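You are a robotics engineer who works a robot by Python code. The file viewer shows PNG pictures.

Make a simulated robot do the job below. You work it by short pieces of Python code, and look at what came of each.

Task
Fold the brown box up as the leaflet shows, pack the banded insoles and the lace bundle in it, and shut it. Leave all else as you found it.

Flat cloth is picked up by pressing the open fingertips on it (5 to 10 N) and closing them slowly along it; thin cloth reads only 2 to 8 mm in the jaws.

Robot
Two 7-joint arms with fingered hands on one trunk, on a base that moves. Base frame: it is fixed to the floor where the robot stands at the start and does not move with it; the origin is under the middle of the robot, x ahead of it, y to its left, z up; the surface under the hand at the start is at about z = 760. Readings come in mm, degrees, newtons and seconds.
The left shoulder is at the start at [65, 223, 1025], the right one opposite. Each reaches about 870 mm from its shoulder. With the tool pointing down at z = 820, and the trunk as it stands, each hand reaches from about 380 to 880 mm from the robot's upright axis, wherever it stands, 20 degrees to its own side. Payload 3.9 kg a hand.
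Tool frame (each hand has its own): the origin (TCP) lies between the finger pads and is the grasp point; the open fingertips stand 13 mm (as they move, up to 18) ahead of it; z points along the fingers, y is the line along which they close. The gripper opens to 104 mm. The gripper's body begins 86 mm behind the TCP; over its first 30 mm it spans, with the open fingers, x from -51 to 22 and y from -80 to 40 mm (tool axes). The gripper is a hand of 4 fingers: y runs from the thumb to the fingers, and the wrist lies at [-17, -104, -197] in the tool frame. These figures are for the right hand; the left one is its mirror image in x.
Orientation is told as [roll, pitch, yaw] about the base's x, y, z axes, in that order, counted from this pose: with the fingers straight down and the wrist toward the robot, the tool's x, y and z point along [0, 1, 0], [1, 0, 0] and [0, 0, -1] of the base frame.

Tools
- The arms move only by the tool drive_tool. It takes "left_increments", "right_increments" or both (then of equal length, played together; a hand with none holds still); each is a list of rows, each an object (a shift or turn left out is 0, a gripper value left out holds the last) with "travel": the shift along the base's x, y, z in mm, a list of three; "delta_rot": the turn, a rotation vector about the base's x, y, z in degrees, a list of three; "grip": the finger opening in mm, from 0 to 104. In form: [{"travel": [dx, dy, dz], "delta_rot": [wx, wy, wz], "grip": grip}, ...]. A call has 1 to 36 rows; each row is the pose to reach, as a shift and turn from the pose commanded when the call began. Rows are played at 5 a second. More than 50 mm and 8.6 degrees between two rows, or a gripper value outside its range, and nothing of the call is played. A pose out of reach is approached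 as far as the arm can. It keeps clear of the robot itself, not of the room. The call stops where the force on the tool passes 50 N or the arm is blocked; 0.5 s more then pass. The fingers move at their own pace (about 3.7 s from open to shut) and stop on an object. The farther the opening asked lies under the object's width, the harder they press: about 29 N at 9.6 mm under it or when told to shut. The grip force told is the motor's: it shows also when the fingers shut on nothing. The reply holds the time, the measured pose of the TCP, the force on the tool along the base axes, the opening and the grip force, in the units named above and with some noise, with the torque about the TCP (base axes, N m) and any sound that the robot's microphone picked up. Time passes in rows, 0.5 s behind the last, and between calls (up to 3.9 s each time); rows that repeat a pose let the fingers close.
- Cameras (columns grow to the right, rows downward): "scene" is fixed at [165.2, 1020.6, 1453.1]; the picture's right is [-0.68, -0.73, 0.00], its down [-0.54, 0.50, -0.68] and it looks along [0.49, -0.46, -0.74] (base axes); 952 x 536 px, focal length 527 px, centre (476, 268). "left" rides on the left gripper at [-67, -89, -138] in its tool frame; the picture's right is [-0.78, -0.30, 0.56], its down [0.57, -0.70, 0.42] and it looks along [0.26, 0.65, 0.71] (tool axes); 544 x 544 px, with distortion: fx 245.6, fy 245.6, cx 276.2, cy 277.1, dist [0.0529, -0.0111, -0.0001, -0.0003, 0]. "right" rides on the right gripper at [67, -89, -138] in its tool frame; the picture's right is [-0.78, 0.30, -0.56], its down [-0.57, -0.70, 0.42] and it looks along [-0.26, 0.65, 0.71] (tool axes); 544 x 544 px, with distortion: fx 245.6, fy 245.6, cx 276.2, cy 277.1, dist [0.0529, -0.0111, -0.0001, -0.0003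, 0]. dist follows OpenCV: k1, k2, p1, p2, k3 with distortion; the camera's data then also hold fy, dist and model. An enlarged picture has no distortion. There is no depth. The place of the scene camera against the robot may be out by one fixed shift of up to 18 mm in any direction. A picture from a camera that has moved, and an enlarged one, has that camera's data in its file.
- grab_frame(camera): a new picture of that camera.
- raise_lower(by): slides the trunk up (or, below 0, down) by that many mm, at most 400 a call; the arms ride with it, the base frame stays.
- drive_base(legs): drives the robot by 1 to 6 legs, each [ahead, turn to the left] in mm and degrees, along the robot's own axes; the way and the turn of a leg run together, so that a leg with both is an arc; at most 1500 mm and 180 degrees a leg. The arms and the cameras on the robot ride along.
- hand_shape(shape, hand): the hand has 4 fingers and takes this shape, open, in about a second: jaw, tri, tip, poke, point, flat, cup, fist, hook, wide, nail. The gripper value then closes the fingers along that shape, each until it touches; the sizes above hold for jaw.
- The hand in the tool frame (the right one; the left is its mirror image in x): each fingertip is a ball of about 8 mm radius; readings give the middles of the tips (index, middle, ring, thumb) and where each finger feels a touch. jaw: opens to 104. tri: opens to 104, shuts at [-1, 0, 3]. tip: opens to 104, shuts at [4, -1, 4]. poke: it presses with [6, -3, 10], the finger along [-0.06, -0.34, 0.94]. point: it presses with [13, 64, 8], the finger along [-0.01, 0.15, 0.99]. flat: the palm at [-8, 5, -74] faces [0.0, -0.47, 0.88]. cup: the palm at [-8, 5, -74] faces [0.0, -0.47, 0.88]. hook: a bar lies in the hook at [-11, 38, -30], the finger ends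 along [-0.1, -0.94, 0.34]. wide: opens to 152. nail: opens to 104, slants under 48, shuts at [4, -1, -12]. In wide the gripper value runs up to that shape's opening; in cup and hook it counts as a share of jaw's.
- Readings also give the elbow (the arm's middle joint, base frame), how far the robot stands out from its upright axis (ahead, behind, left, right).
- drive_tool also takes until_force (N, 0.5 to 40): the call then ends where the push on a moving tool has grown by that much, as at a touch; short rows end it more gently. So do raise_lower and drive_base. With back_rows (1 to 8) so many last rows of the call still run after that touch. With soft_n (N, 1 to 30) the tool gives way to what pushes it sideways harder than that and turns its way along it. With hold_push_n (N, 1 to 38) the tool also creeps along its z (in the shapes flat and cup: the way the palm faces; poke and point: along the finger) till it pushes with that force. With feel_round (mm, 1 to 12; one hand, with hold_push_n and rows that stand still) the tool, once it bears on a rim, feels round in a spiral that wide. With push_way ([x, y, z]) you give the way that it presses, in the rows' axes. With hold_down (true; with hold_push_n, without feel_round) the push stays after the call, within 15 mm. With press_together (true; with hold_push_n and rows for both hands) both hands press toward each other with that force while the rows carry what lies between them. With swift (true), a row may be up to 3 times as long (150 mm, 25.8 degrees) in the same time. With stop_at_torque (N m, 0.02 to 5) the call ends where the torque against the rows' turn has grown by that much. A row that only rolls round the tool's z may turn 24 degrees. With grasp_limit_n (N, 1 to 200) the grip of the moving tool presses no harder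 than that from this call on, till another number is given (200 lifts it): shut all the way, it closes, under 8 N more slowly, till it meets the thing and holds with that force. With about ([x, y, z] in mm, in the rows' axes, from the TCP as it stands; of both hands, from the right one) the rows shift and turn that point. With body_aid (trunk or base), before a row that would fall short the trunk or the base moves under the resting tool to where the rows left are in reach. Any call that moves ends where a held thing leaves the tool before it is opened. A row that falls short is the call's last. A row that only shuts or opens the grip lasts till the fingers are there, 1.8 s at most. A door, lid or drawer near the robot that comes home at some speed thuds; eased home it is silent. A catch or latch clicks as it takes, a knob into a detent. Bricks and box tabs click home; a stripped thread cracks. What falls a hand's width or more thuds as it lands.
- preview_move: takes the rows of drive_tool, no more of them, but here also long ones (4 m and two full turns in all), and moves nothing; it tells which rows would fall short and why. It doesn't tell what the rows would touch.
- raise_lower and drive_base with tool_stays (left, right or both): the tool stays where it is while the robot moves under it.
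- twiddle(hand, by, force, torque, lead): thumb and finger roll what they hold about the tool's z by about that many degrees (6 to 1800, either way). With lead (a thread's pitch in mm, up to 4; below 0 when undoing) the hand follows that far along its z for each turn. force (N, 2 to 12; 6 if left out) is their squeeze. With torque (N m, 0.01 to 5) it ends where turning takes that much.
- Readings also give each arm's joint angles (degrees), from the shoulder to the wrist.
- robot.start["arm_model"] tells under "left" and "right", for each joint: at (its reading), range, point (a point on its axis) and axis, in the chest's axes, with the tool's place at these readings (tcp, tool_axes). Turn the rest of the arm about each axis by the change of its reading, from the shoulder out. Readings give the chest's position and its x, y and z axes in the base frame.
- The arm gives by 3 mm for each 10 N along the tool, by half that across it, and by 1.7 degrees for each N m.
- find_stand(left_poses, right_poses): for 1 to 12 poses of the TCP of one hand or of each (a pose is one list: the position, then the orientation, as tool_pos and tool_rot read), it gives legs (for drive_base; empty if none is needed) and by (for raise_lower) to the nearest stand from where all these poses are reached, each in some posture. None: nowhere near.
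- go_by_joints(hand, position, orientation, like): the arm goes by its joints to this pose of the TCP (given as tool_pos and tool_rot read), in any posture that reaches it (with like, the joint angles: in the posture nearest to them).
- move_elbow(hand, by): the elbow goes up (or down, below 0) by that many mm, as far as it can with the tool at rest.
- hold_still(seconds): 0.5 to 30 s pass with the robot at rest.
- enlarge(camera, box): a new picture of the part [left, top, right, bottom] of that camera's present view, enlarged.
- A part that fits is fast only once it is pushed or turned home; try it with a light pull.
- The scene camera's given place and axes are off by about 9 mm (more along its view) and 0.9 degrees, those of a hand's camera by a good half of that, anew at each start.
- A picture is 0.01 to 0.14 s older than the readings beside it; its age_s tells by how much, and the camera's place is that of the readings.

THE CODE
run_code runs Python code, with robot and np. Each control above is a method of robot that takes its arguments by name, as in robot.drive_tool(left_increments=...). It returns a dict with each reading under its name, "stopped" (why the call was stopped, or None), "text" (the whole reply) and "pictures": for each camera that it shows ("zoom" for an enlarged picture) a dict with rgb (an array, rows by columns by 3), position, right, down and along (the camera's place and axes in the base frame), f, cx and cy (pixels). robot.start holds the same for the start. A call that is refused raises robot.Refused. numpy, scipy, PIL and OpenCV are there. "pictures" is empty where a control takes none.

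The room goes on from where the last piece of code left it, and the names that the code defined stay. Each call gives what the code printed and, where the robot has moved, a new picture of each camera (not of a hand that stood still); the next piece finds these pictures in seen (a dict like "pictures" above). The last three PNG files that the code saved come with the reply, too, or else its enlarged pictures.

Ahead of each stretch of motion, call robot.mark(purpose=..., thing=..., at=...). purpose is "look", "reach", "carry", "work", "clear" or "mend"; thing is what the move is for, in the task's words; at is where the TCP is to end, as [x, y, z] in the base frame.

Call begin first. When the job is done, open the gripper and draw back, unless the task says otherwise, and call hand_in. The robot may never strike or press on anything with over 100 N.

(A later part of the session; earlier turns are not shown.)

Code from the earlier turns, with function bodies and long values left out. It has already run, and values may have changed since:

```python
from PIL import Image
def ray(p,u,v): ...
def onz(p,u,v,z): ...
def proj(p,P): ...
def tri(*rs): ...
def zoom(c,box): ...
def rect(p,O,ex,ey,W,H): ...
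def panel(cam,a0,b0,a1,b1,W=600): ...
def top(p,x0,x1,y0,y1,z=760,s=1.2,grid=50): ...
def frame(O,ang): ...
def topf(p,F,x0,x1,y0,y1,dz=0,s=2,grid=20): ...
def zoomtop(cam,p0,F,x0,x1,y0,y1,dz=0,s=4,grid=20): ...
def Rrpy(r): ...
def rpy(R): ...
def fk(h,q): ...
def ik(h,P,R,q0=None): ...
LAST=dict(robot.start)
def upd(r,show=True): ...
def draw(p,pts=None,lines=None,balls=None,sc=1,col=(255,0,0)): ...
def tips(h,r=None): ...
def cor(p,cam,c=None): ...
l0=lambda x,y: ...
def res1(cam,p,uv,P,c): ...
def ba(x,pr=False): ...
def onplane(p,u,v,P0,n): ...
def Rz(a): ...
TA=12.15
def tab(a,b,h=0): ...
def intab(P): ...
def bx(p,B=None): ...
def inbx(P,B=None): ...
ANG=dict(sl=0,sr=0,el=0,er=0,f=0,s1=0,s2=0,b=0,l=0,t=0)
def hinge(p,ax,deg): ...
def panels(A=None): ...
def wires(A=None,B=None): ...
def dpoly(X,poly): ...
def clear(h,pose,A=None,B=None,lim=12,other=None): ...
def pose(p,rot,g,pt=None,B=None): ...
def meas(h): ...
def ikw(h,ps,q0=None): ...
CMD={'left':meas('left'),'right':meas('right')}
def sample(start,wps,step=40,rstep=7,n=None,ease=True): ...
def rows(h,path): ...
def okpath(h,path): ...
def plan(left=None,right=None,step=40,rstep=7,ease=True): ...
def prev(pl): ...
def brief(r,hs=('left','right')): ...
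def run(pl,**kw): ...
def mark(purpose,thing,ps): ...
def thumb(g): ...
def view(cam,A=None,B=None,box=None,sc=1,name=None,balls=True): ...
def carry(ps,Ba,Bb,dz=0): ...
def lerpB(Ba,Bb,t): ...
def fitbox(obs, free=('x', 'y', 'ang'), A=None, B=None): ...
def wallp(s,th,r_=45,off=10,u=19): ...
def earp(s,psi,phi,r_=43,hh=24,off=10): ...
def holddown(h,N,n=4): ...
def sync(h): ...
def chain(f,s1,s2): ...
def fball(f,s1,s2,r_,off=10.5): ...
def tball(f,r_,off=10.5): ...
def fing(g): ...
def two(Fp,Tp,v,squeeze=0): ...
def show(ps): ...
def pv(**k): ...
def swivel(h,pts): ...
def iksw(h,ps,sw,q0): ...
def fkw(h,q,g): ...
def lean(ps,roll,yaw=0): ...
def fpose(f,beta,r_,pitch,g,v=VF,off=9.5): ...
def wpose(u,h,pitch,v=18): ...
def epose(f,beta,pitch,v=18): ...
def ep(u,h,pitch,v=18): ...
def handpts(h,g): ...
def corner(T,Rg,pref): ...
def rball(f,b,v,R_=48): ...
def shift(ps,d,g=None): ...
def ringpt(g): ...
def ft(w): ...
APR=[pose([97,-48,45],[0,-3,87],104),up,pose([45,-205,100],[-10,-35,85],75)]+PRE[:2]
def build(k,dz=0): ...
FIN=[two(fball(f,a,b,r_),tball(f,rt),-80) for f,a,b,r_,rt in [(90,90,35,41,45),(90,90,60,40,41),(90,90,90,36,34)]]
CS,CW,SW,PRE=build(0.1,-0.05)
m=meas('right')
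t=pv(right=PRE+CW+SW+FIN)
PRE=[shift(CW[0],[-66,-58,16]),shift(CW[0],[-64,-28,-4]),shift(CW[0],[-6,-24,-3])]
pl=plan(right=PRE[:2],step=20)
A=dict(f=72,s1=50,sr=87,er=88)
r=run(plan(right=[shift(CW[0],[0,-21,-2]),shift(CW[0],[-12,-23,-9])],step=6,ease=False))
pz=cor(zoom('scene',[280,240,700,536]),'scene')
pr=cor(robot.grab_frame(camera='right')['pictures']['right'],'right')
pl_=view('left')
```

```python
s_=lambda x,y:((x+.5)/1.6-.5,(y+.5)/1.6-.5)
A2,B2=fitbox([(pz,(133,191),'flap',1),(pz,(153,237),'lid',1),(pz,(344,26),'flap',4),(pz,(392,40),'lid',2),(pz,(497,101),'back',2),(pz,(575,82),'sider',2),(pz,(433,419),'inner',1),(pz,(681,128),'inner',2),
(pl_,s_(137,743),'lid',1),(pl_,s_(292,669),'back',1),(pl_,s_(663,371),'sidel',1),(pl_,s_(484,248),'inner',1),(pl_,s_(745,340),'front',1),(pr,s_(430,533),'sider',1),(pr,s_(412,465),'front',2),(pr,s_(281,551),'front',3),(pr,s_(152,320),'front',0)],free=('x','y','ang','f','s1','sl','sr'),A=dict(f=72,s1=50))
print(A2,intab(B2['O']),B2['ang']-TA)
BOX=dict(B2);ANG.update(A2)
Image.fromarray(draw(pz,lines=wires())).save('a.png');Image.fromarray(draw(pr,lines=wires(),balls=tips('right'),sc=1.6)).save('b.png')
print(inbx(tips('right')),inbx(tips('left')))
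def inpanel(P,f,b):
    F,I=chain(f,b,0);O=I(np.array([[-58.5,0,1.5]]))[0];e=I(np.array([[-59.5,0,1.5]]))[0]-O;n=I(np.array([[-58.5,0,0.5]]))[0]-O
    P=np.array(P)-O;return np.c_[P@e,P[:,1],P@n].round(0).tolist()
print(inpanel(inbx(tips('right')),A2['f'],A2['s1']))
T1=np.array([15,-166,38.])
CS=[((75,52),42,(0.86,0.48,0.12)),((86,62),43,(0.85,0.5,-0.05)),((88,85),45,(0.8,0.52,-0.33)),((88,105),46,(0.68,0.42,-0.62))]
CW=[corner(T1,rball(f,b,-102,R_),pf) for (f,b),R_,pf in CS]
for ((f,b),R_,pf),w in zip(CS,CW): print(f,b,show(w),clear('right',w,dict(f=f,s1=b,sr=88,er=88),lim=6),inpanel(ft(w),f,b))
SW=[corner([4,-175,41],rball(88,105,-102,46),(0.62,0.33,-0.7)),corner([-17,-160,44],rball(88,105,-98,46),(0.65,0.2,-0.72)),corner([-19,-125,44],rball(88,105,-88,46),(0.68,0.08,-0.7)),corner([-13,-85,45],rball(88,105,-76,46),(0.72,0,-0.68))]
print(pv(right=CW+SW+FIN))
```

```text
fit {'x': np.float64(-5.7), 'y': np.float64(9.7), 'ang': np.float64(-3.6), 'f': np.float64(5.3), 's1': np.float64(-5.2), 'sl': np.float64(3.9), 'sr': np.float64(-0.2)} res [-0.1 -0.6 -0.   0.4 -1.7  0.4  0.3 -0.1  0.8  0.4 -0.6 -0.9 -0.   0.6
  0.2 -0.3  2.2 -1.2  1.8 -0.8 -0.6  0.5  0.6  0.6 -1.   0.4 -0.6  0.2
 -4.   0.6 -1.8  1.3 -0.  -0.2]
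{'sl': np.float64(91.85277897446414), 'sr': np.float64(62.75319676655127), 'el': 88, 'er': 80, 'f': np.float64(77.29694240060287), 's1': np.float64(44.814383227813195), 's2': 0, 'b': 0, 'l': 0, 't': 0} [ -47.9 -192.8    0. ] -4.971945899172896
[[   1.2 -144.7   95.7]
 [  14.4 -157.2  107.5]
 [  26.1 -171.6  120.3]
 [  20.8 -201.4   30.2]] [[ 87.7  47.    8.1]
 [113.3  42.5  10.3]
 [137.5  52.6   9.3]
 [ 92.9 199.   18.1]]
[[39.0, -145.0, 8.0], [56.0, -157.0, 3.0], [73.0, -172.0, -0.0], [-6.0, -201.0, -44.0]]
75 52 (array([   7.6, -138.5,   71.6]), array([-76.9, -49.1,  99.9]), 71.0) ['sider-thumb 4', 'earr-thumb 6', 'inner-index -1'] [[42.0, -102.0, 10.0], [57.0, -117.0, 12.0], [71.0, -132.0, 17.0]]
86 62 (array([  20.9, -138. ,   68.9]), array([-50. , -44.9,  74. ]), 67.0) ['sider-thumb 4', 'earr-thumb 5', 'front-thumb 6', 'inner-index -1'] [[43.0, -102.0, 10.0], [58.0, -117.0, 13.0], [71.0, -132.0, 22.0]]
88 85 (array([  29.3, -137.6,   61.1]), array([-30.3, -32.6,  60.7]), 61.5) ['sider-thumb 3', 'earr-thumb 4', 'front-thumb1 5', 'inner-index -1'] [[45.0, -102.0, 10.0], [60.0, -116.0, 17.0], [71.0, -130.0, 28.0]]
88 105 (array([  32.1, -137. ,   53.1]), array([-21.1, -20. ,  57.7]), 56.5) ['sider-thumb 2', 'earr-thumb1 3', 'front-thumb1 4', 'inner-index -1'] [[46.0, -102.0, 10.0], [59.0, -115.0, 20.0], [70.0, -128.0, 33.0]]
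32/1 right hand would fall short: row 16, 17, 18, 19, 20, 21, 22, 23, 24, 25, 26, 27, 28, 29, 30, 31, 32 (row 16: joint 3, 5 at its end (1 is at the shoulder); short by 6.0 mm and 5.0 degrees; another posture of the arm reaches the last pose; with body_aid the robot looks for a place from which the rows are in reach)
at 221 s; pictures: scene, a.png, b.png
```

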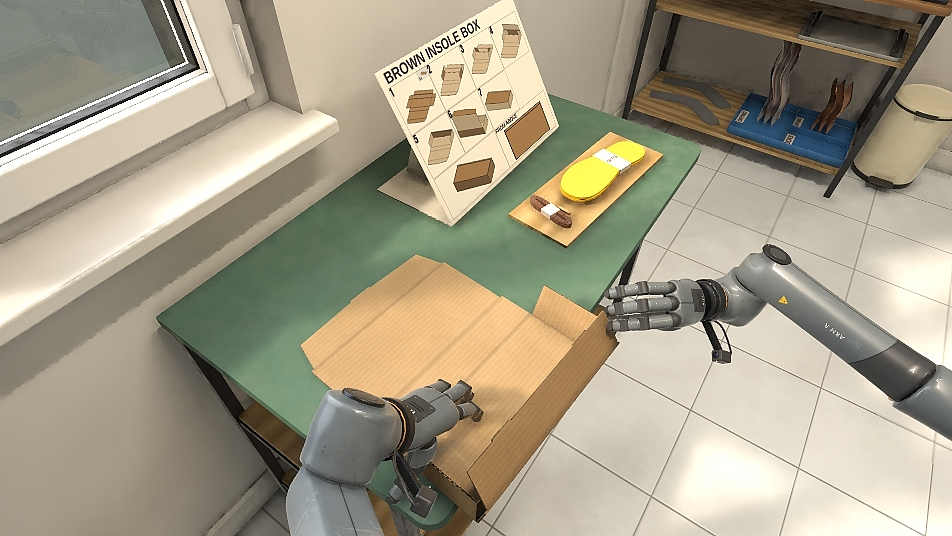

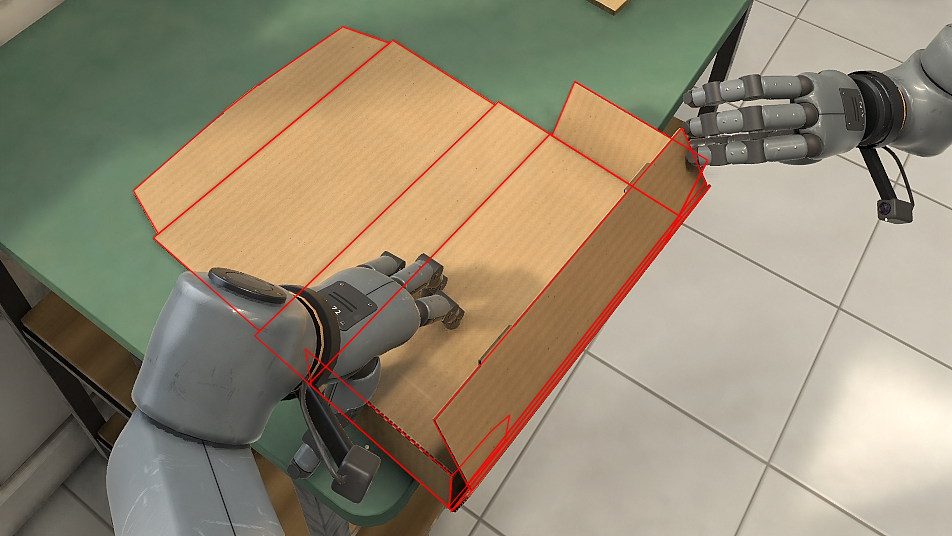

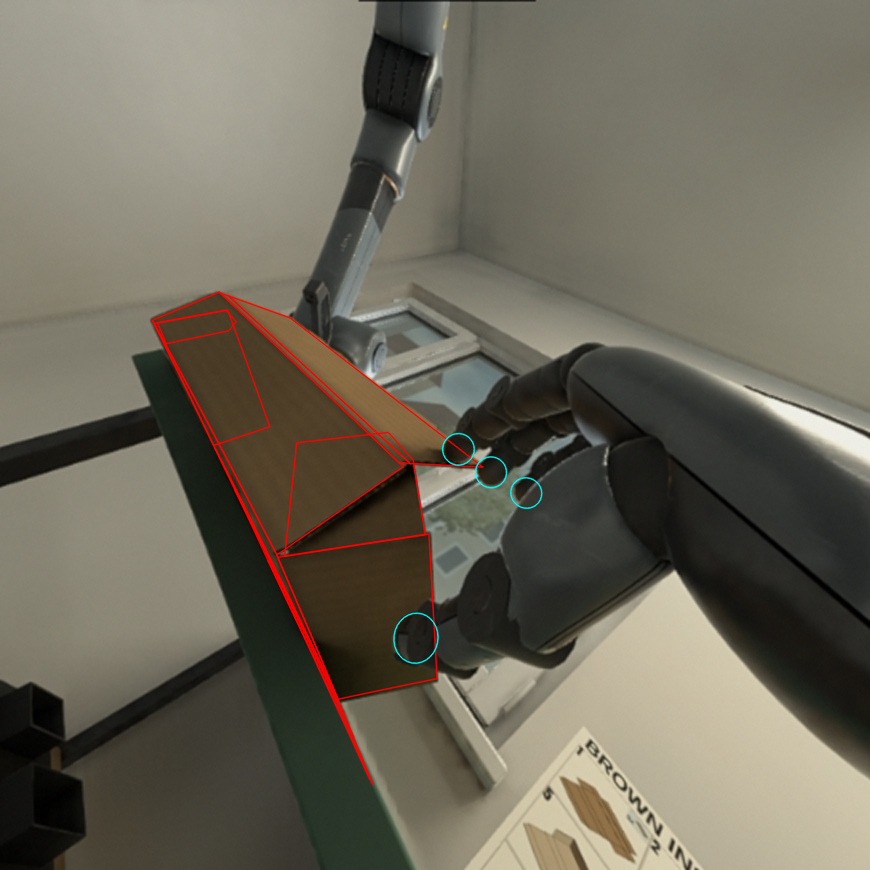

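```python
sync('right')
IN=[corner([0,-200,33],rball(77,45,-141,40),(0.9,0.4,0.15)),corner([9,-190,35],rball(77,46,-127,40),(0.9,0.42,0.15))]
for w in IN: print(show(w),inpanel(ft(w),77,45),clear('right',w,lim=8))
def build2(k,dz):
    CS=[((78,50),42,(0.86,0.48,0.12)),((86,62),43,(0.85-k*.5,0.5+k*.5,-0.05+dz*.5)),((88,85),45,(0.8-k,0.52+k,-0.33+dz)),((88,105),46,(0.68-k,0.42+k,-0.62+dz))]
    CW=[corner(T1,rball(f,b,-102,R_),pf) for (f,b),R_,pf in CS]
    SW=[corner([4,-175,41],rball(88,105,-102,46),(0.6-k,0.35+k,-0.7+dz)),corner([-17,-160,44],rball(88,105,-98,46),(0.65-k*.6,0.2+k*.6,-0.72)),corner([-19,-125,44],rball(88,105,-88,46),(0.68,0.08+k*.3,-0.7)),corner([-13,-85,45],rball(88,105,-76,46),(0.72,0,-0.68))]
    return CS,CW,SW
for k,dz in ((0.05,0),(0.1,0),(0.15,0),(0.15,-0.1),(0.2,0),(0.25,-0.05)):
    CS,CW,SW=build2(k,dz);print(k,dz,pv(right=IN+CW+SW+FIN)[:90],[inpanel(ft(w),f,b)[1] for ((f,b),_,_),w in zip(CS,CW)])
```

```text
(array([  -1.5, -175.1,   69. ]), array([-71. , -54.3,  87.8]), 70.5) [[40.0, -141.0, 10.0], [54.0, -157.0, 10.0], [66.0, -175.0, 15.0]] ['inner-index -1']
(array([   3.3, -163. ,   70. ]), array([-78.1, -51.2,  96.7]), 72.0) [[41.0, -127.0, 9.0], [55.0, -143.0, 11.0], [68.0, -159.0, 15.0]] ['inner-index -1']
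0.05 0 35/1 right hand would fall short: row 19, 20, 21, 22, 23, 24, 25, 26, 27, 28, 29, 30, 31,  [[57.0, -117.0, 12.0], [58.0, -116.0, 13.0], [60.0, -115.0, 16.0], [61.0, -114.0, 18.0]]
0.1 0 35/1 right hand would fall short: row 20, 21, 22, 23, 24, 25, 26, 27, 28, 29, 30, 31, 32,  [[57.0, -117.0, 12.0], [59.0, -116.0, 13.0], [61.0, -115.0, 14.0], [61.0, -114.0, 17.0]]
0.15 0 36/1 right hand would fall short: row 21, 22, 23, 24, 25, 26, 27, 28, 29, 30, 31, 32, 33,  [[57.0, -117.0, 12.0], [58.0, -116.0, 12.0], [61.0, -115.0, 13.0], [62.0, -114.0, 16.0]]
0.15 -0.1 36/1 right hand would fall short: row 21, 22, 23, 24, 25, 26, 27, 28, 29, 30, 31, 32, 33,  [[57.0, -117.0, 12.0], [59.0, -116.0, 12.0], [62.0, -114.0, 12.0], [62.0, -114.0, 15.0]]
0.2 0 36/1 right hand would fall short: row 21, 22, 23, 24, 25, 26, 27, 28, 29, 30, 31, 32, 33,  [[57.0, -117.0, 12.0], [59.0, -116.0, 12.0], [62.0, -114.0, 12.0], [62.0, -114.0, 14.0]]
0.25 -0.05 37/2 right hand would fall short: row 12, 13, 14, 15, 16, 17, 18, 19 (row 12: joint 3, 5 a [[57.0, -117.0, 12.0], [60.0, -115.0, 10.0], [63.0, -113.0, 9.0], [63.0, -113.0, 12.0]]
at 221 s; pictures: scene
```

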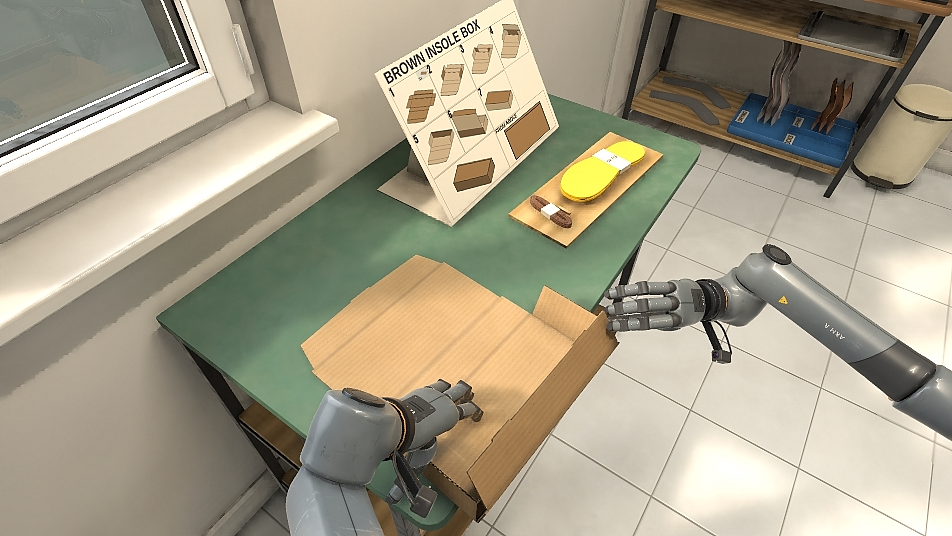

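```python
CS,CW,SW=build2(0.12,-0.03)
IN[0]=corner([-5,-200,33],rball(77,45,-141,40),(0.92,0.35,0.15));IN[1]=corner([4,-190,35],rball(77,46,-125,40),(0.9,0.38,0.15))
mark('work','hold the right side wall upright',CW[0])
r=run(plan(right=IN+[corner([13,-182,37],rball(77,47,-117,41),(0.88,0.44,0.13)),CW[0]],step=5,ease=False),until_force=8)
print(pv(right=CW[1:]+SW+FIN)[:100])
A=dict(f=80,s1=48,sr=86,er=88)
pr=view('right',A,sc=1.6,name='b.png');pz=view('scene',A,box=[350,260,720,536],name='c.png',balls=False)
```

```text
t 223.9 stopped: stopped in row 11 (right hand): the force on the tool changed by as much as was asked; the commanded pose now lies on the row's line, as far along as the tool got {'left_still pressing with': 22, 'left_touch': [[-15.6, 77.9, -2.5], [8.0, 85.2, -2.0], [36.8, 77.2, -1.4], [-5.6, -31.1, -51.9]], 'right_touch': [[12.1, 41.8, 9.8], None, None, None], "right joints allow a turn about the tool's z of": [30.0, -260.0], 'stopped in row 11 (right hand)': "the force on the tool changed by as much as was asked; the commanded pose now lies on the row's line, as far along as the tool got"}
  left box [ 97.1 123.3   5. ] rot [  0.7   3.4 -86.5] F(box) [-0.5  5.5 22. ] gap 139.8 gf 6.2 err [ 3.   3.7 -3.9]
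    tips [[87.9, 48.6, 9.0], [113.5, 42.5, 10.2], [137.6, 52.7, 9.2], [93.9, 197.5, 17.4]] q [  89.   37. -126.   63.   -8.   44.   80.]
  right box [  -1.7 -165.8   71.3] rot [-74.9 -51.3  89.1] F(box) [-1.1  0.9 -0.5] gap 75.8 gf 0.1 err [0. 0. 0.]
    tips [[0.2, -128.7, 99.0], [5.9, -145.4, 112.4], [7.7, -163.5, 125.6], [0.5, -193.3, 35.7]] q [ -32.    6.   10.  120.  131.  -45. -150.]
30/1 right hand would fall short: row 15, 16, 17, 18, 19, 20, 21, 22, 23, 24, 25, 26, 27, 28, 29, 30
at 224 s; pictures: scene, right, b.png, c.png
```

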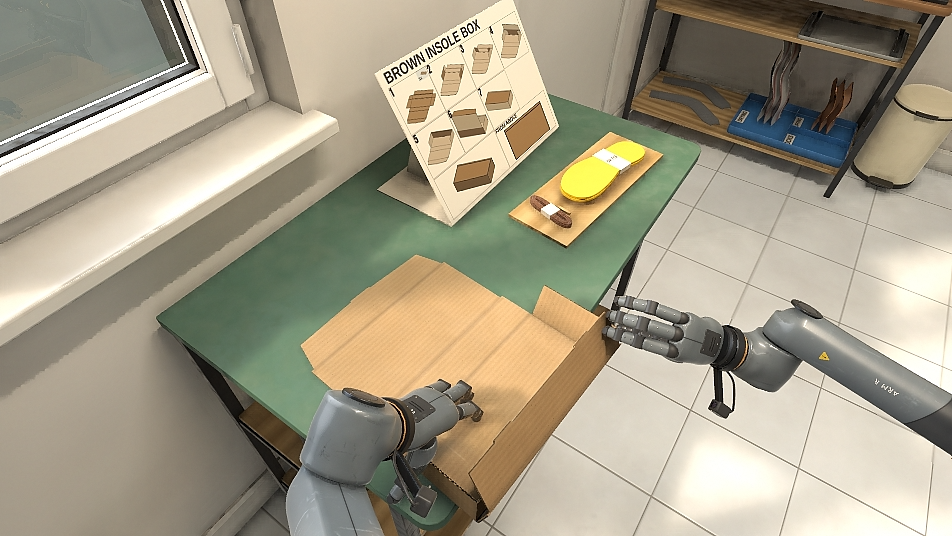

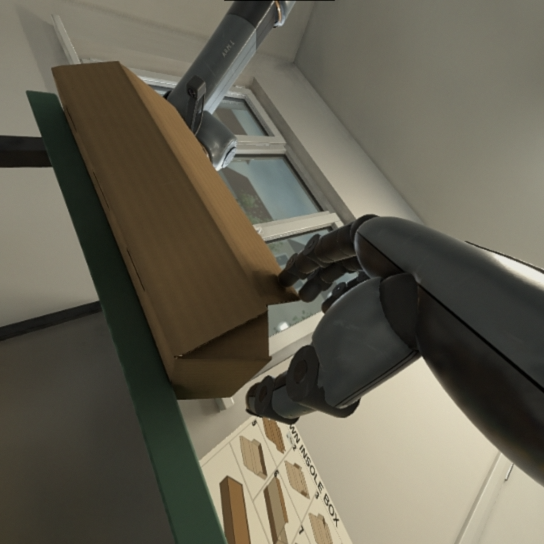

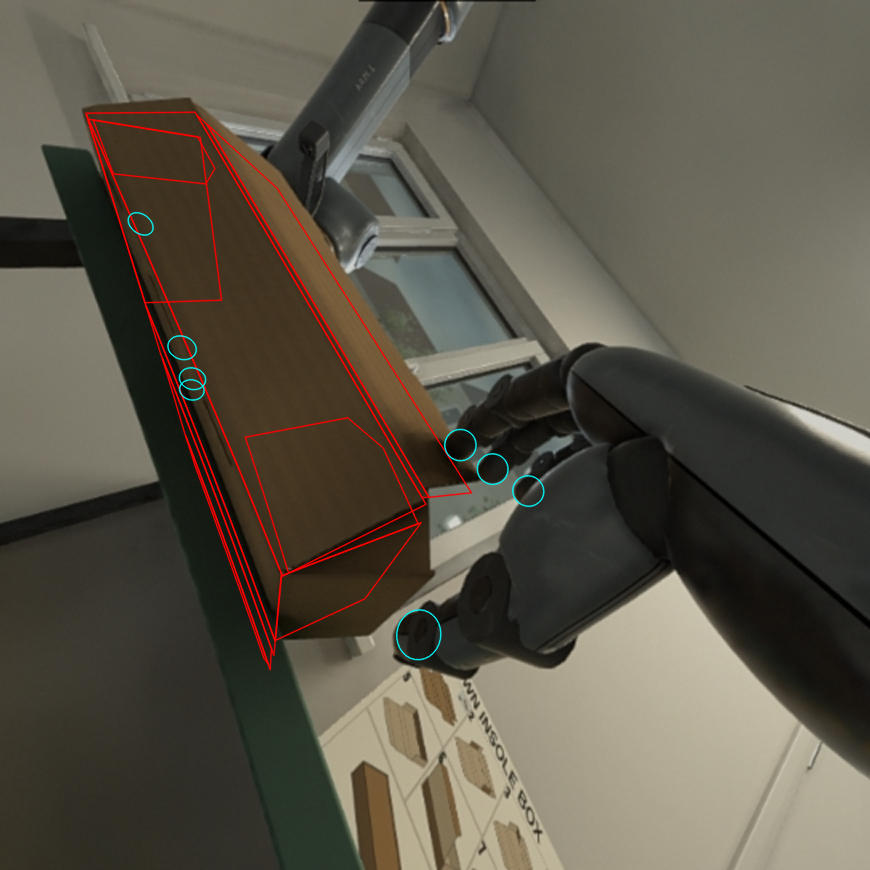

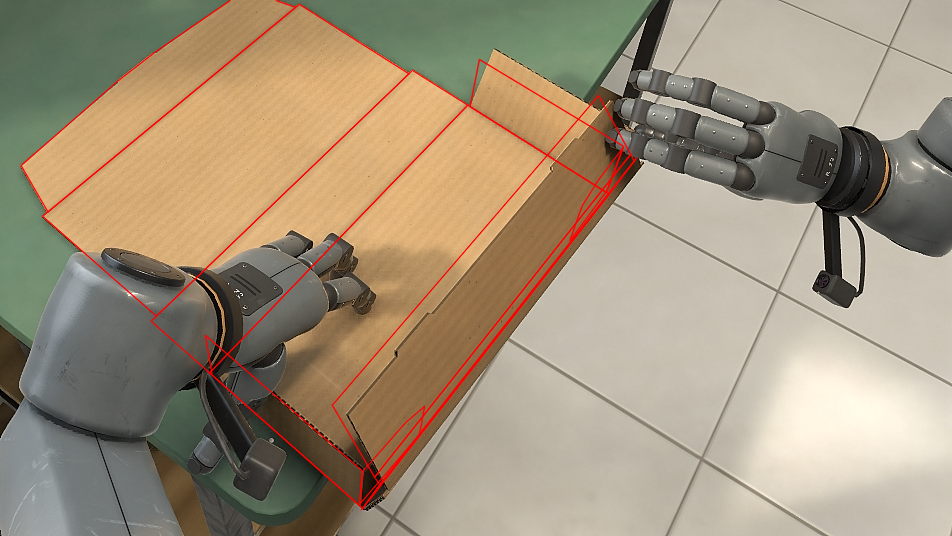

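```python
A2,_=fitbox([(pz,(346,412),'inner',1),(pz,(610,99),'inner',2),(pr,s_(420,499),'front',2)],free=('f','s1'),A=dict(f=76,s1=45));print(inpanel(inbx(tips('right')),A2['f'],A2['s1']))
z=zoom('right',[250,240,340,330]);z=zoom('scene',[560,280,670,360]);z=zoom('left',[170,0,280,110])
```

```text
fit {'f': np.float64(0.6), 's1': np.float64(-0.4)} res [-0.8  0.6  0.4 -0.2  2.7  0.8]
[[42.0, -129.0, 9.0], [56.0, -145.0, 11.0], [68.0, -164.0, 17.0], [-12.0, -193.0, -24.0]]
at 224 s; pictures: 271_zoom.png, 272_zoom.png, 273_zoom.png
```

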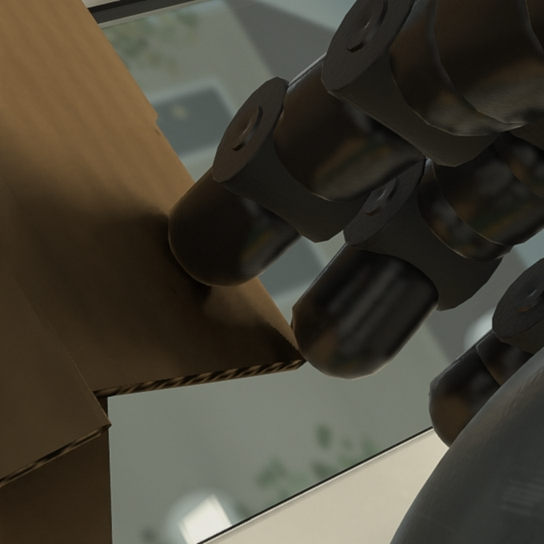

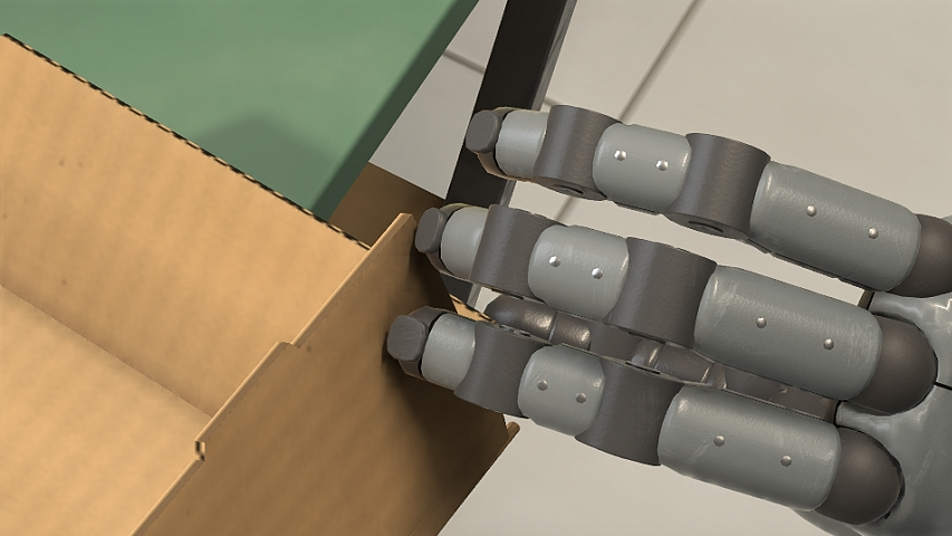

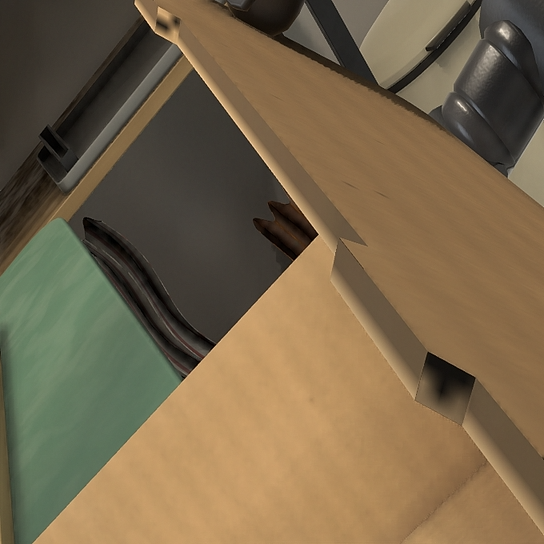

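```python
c=CMD['right'];c=(c[0],c[1],74);e=np.array([0.52,0,0.85])
r=run(plan(right=[shift(c,e*9+[0,-1,0]),shift(c,e*9+[2,7,0]),corner([12,-183,38],rball(78,46,-115,47),(0.9,0.4,0.13)),CW[0]],step=4,rstep=3,ease=False),until_force=9)
print(pv(right=CW[1:]+SW+FIN)[:100])
A=dict(f=80,s1=48,sr=86,er=88)
pr=view('right',A,sc=1.6,name='b.png');pz=view('scene',A,box=[350,260,720,536],name='c.png',balls=False)
```

```text
t 226.7 stopped: None {'left_still pressing with': 22, 'left_touch': [[-16.0, 77.3, -2.6], [7.7, 86.5, -1.3], [36.8, 77.6, -1.7], [-6.6, -31.0, -52.2]], 'right_touch': [[11.5, 36.7, 9.9], None, None, [4.0, -31.2, 4.8]], "right joints allow a turn about the tool's z of": [50.0, -270.0]}
  left box [ 97.1 123.4   5.1] rot [  0.7   3.4 -86.5] F(box) [-1.   7.4 22.9] gap 139.8 gf 5.8 err [ 3.   3.8 -3.8]
    tips [[87.2, 47.5, 8.2], [113.5, 42.6, 10.3], [137.6, 52.8, 9.3], [93.9, 197.6, 17.5]] q [  89.   37. -126.   63.   -8.   44.   80.]
  right box [  10.1 -139.8   70.3] rot [-74.2 -49.7  96.2] F(box) [-1.  -1.5  1.9] gap 59.5 gf 3.3 err [ 0.6 -1.3 -1.6]
    tips [[6.8, -107.1, 91.7], [14.1, -122.0, 106.2], [19.3, -140.3, 117.9], [14.7, -163.0, 42.8]] q [ -28.   11.    7.  118.  129.  -46. -146.]
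30/1 right hand would fall short: row 15, 16, 17, 18, 19, 20, 21, 22, 23, 24, 25, 26, 27, 28, 29, 30
at 227 s; pictures: scene, right, b.png, c.png
```

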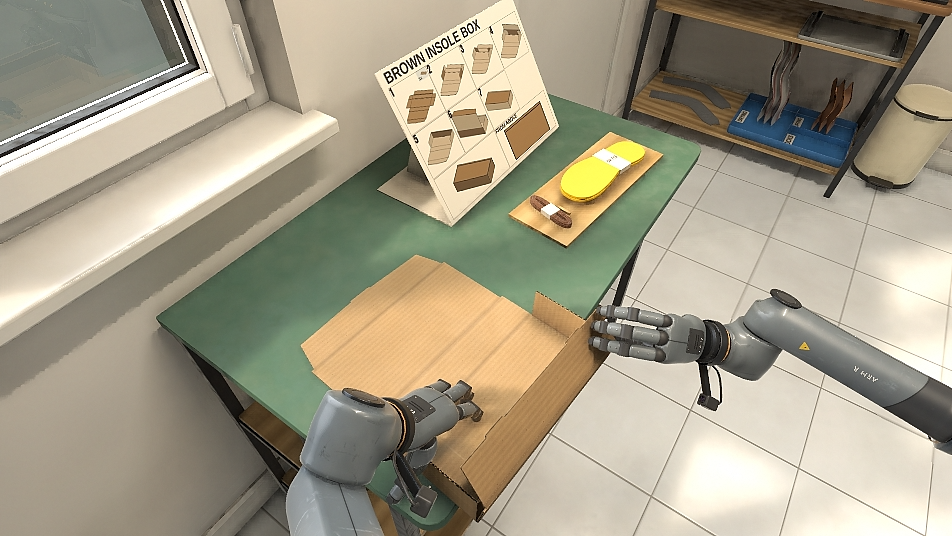

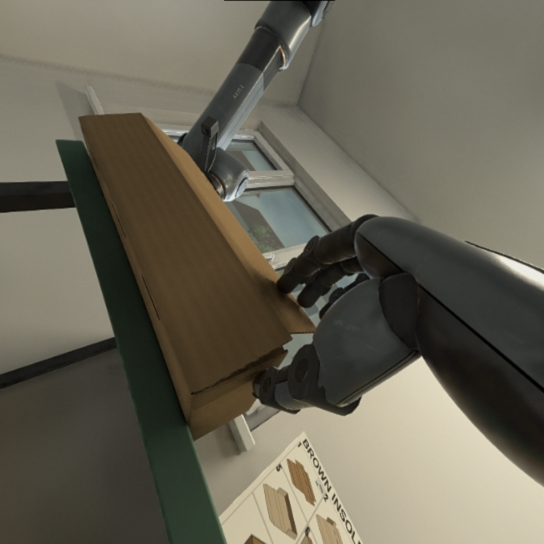

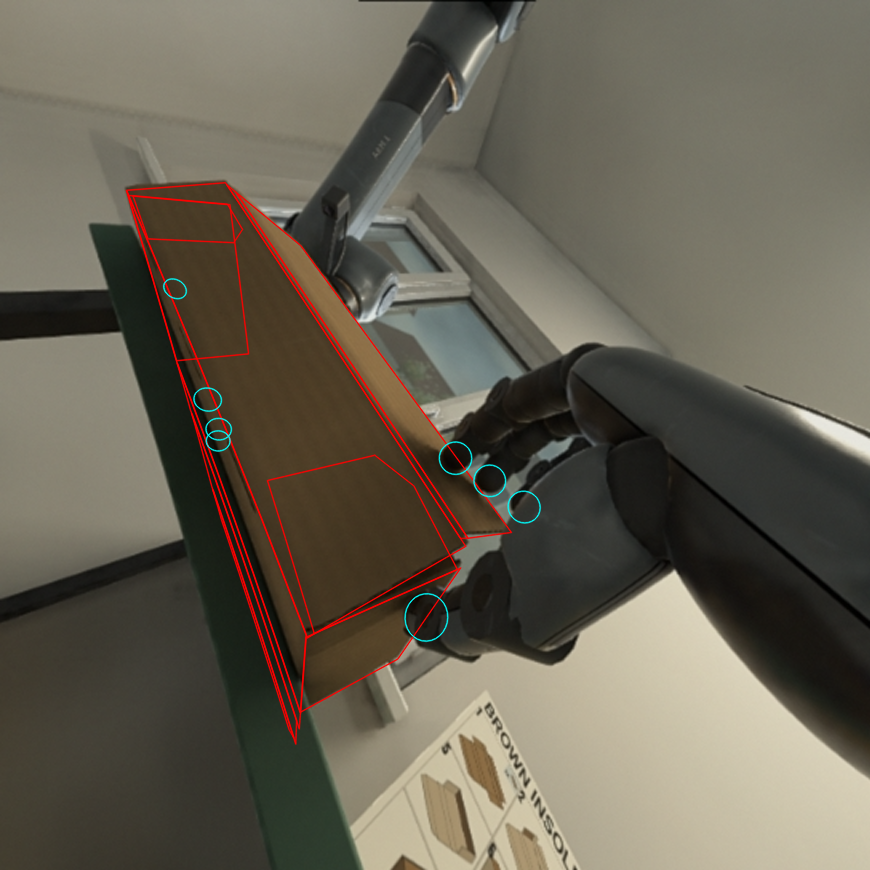

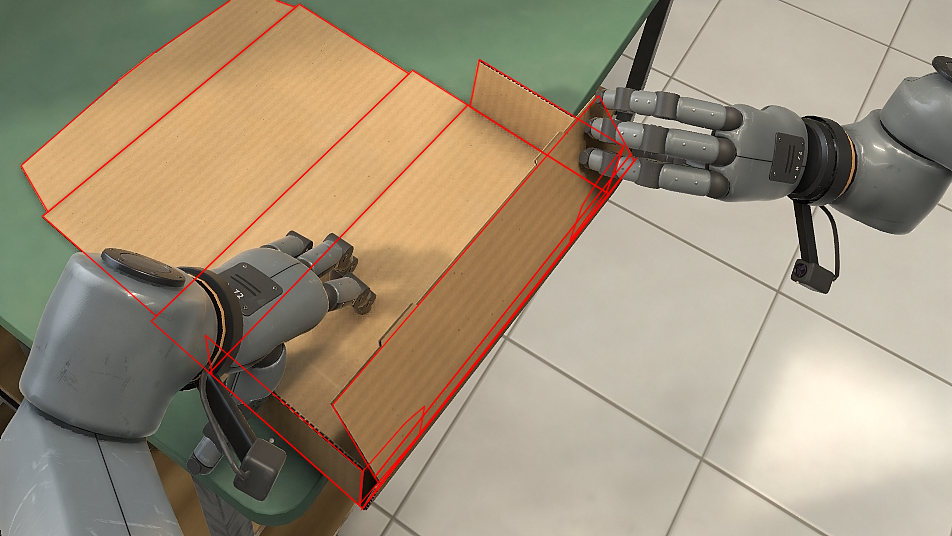

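```python
GA=59.5;GC=CMD['right'][2];T1=np.array([15,-165,42.])
def cg(T,f,b,R_,pf,g=GA):
    L=np.linalg.norm(ringpt(g)-thumb(g));P=rball(f,b,0,R_);T=np.array(T,float);P[1]=T[1]+np.sqrt(L*L-(P[0]-T[0])**2-(P[2]-T[2])**2)
    w=corner(T,P,pf);return (w[0],w[1],GC)
def build3(k,dz):
    CS=[((86,62),42,(0.85-k*.6,0.5+k*.6,-0.05+dz*.5)),((88,85),44,(0.8-k,0.52+k,-0.33+dz)),((88,105),45,(0.68-k,0.42+k,-0.62+dz))]
    CW=[cg(T1,f,b,R_,pf) for (f,b),R_,pf in CS]
    SW=[cg([0,-173,44],88,105,45,(0.6-k,0.35+k,-0.7+dz)),cg([-17,-152,46],88,105,45,(0.65-k*.6,0.2+k*.6,-0.72+dz)),corner([-19,-120,45],rball(88,105,-90,45),(0.68,0.08+k*.3,-0.7)),corner([-13,-85,45],rball(88,105,-76,46),(0.72,0,-0.68))]
    return CS,CW,SW
for k,dz in ((0,0),(0.15,0),(0.3,0),(0.3,0.2),(0.45,0.2),(0.45,0),(0.15,-0.3),(0.3,-0.3),(-0.15,0.1),(-0.25,0.2)):
    CS,CW,SW=build3(k,dz);print(k,dz,pv(right=CW+SW+FIN)[:60],[inpanel(ft((w[0],w[1],GA)),f,b)[1:] for ((f,b),_,_),w in zip(CS,CW)])
    if k in(0.15,0.3) and dz==0:
        for sw in (20,45,70):
            q=np.array(LAST['right_joint angles'],float);o=[]
            for w in CW+SW: q,e=iksw('right',w,sw,q);o.append(q[4:6].round(0).tolist())
            print('    ',sw,o)
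```

```text
0 0 29/1 every row is in reach [[[57.0, -121.0, 13.0], [69.0, -137.0, 21.0]], [[59.0, -114.0, 17.0], [70.0, -128.0, 29.0]], [[59.0, -108.0, 21.0], [69.0, -119.0, 35.0]]]
0.15 0 31/1 every row is in reach [[[58.0, -121.0, 11.0], [71.0, -136.0, 17.0]], [[60.0, -113.0, 14.0], [75.0, -127.0, 21.0]], [[61.0, -107.0, 17.0], [75.0, -119.0, 29.0]]]
     20 [[83.0, -37.0], [51.0, -55.0], [43.0, -71.0], [44.0, -77.0], [19.0, -71.0], [-6.0, -69.0], [-20.0, -75.0]]
     45 [[96.0, -17.0], [52.0, -36.0], [50.0, -54.0], [53.0, -60.0], [23.0, -60.0], [-2.0, -66.0], [-11.0, -78.0]]
     70 [[170.0, -10.0], [281.0, 15.0], [261.0, 36.0], [262.0, 42.0], [229.0, 47.0], [204.0, 62.0], [195.0, 77.0]]
0.3 0 33/1 right hand would fall short: row 19, 20, 21, 22, 23, 24 [[[58.0, -120.0, 8.0], [74.0, -134.0, 12.0]], [[62.0, -111.0, 9.0], [79.0, -124.0, 11.0]], [[63.0, -107.0, 12.0], [80.0, -118.0, 19.0]]]
     20 [[81.0, -45.0], [63.0, -70.0], [56.0, -82.0], [59.0, -85.0], [31.0, -73.0], [-3.0, -68.0], [-20.0, -75.0]]
     45 [[93.0, -25.0], [73.0, -51.0], [67.0, -64.0], [71.0, -67.0], [37.0, -59.0], [1.0, -65.0], [-11.0, -78.0]]
     70 [[129.0, -10.0], [82.0, -31.0], [77.0, -45.0], [83.0, -48.0], [37.0, -43.0], [3.0, -59.0], [-3.0, -77.0]]
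0.3 0.2 33/1 right hand would fall short: row 19, 20, 21, 22, 23, 24 [[[57.0, -120.0, 10.0], [72.0, -135.0, 15.0]], [[62.0, -112.0, 10.0], [78.0, -125.0, 14.0]], [[63.0, -107.0, 13.0], [79.0, -118.0, 20.0]]]
0.45 0.2 37/2 every row is in reach [[[59.0, -119.0, 7.0], [74.0, -133.0, 9.0]], [[62.0, -109.0, 4.0], [81.0, -119.0, 0.0]], [[64.0, -105.0, 7.0], [82.0, -115.0, 8.0]]]
0.45 0 36/1 every row is in reach [[[59.0, -118.0, 6.0], [75.0, -132.0, 7.0]], [[62.0, -109.0, 4.0], [81.0, -120.0, 1.0]], [[64.0, -105.0, 8.0], [82.0, -116.0, 10.0]]]
0.15 -0.3 31/1 every row is in reach [[[58.0, -120.0, 10.0], [73.0, -135.0, 13.0]], [[61.0, -112.0, 11.0], [78.0, -125.0, 17.0]], [[62.0, -107.0, 15.0], [76.0, -119.0, 25.0]]]
0.3 -0.3 33/1 every row is in reach [[[59.0, -119.0, 7.0], [75.0, -133.0, 9.0]], [[62.0, -111.0, 7.0], [80.0, -123.0, 8.0]], [[63.0, -106.0, 12.0], [80.0, -118.0, 18.0]]]
-0.15 0.1 29/1 every row is in reach [[[55.0, -122.0, 16.0], [65.0, -138.0, 25.0]], [[55.0, -114.0, 21.0], [62.0, -128.0, 37.0]], [[55.0, -108.0, 24.0], [60.0, -119.0, 42.0]]]
-0.25 0.2 29/1 right hand would fall short: row 11, 12, 13, 14, 15, 16 [[[53.0, -122.0, 17.0], [63.0, -138.0, 29.0]], [[52.0, -114.0, 24.0], [56.0, -127.0, 40.0]], [[51.0, -107.0, 26.0], [54.0, -117.0, 45.0]]]
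at 227 s; pictures: scene
```

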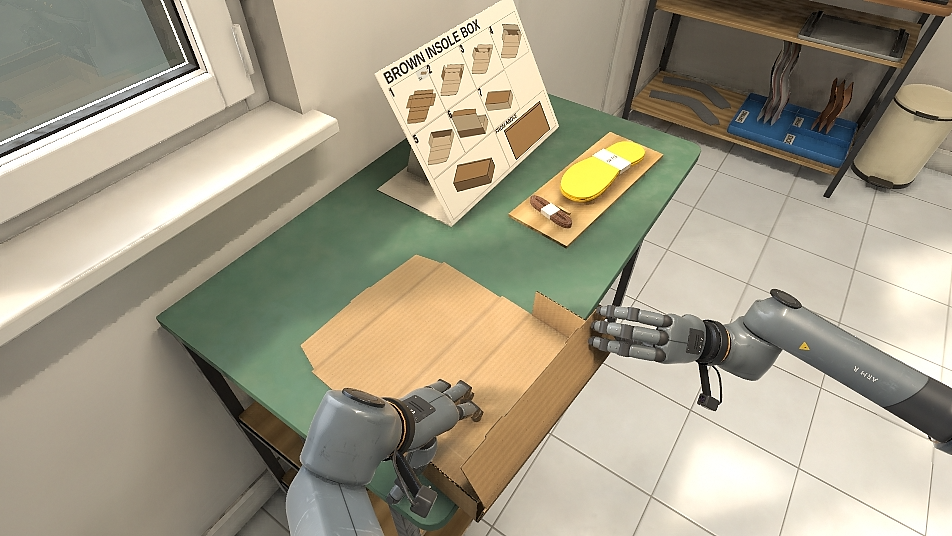

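```python
CS,CW,SW=build3(0.15,-0.1)
mark('work','roll the inner wall over the ears',CW[-1])
r=run(plan(right=CW,step=5,rstep=5,ease=False),until_force=12)
print(r['right_elbow'],pv(right=SW+FIN)[:100])
A=dict(f=88,s1=105,sr=87,er=90,el=90)
pl_=view('left',A,sc=1.6,name='a.png');pr=view('right',A,sc=1.6,name='b.png');pz=view('scene',A,box=[350,260,720,536],name='c.png',balls=False)
```

```text
t 228.4 stopped: stopped in row 7 (right hand): the held thing left the tool; the commanded pose is now the measured one {'left_still pressing with': 22, 'left_touch': [[-16.1, 76.3, -2.6], [8.6, 86.0, -1.7], [37.1, 77.1, -0.7], [-6.0, -31.3, -52.4]], 'right_touch': [[11.1, 39.3, 10.4], [-7.0, 44.0, 12.8], None, None], "right joints allow a turn about the tool's z of": [160.0, -280.0], 'stopped in row 7 (right hand)': 'the held thing left the tool; the commanded pose is now the measured one'}
  left box [ 97.1 123.3   5. ] rot [  0.8   3.4 -86.6] F(box) [-0.   6.1 23.1] gap 139.8 gf 6.0 err [ 3.   3.7 -3.9]
    tips [[87.0, 47.4, 8.0], [113.3, 42.5, 10.2], [137.5, 52.6, 9.3], [94.0, 197.5, 17.4]] q [  89.   37. -126.   63.   -8.   44.   80.]
  right box [  25.1 -139.2   68. ] rot [-33.2 -41.8  68.5] F(box) [-1.  -0.8  2.7] gap 71.0 gf 0.0 err [0. 0. 0.]
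    tips [[32.5, -100.8, 89.0], [46.9, -114.5, 98.8], [59.3, -130.5, 109.3], [14.9, -168.7, 37.0]] q [-18.  65. -12. 131. 120.   1. -92.]
[-32.7, 191.8, 999.1] 28/1 right hand would fall short: row 11, 12, 13, 14, 15, 16, 17, 18, 19, 20, 21, 22, 23, 24, 25, 26
at 228 s; pictures: scene, right, a.png, b.png, c.png
```

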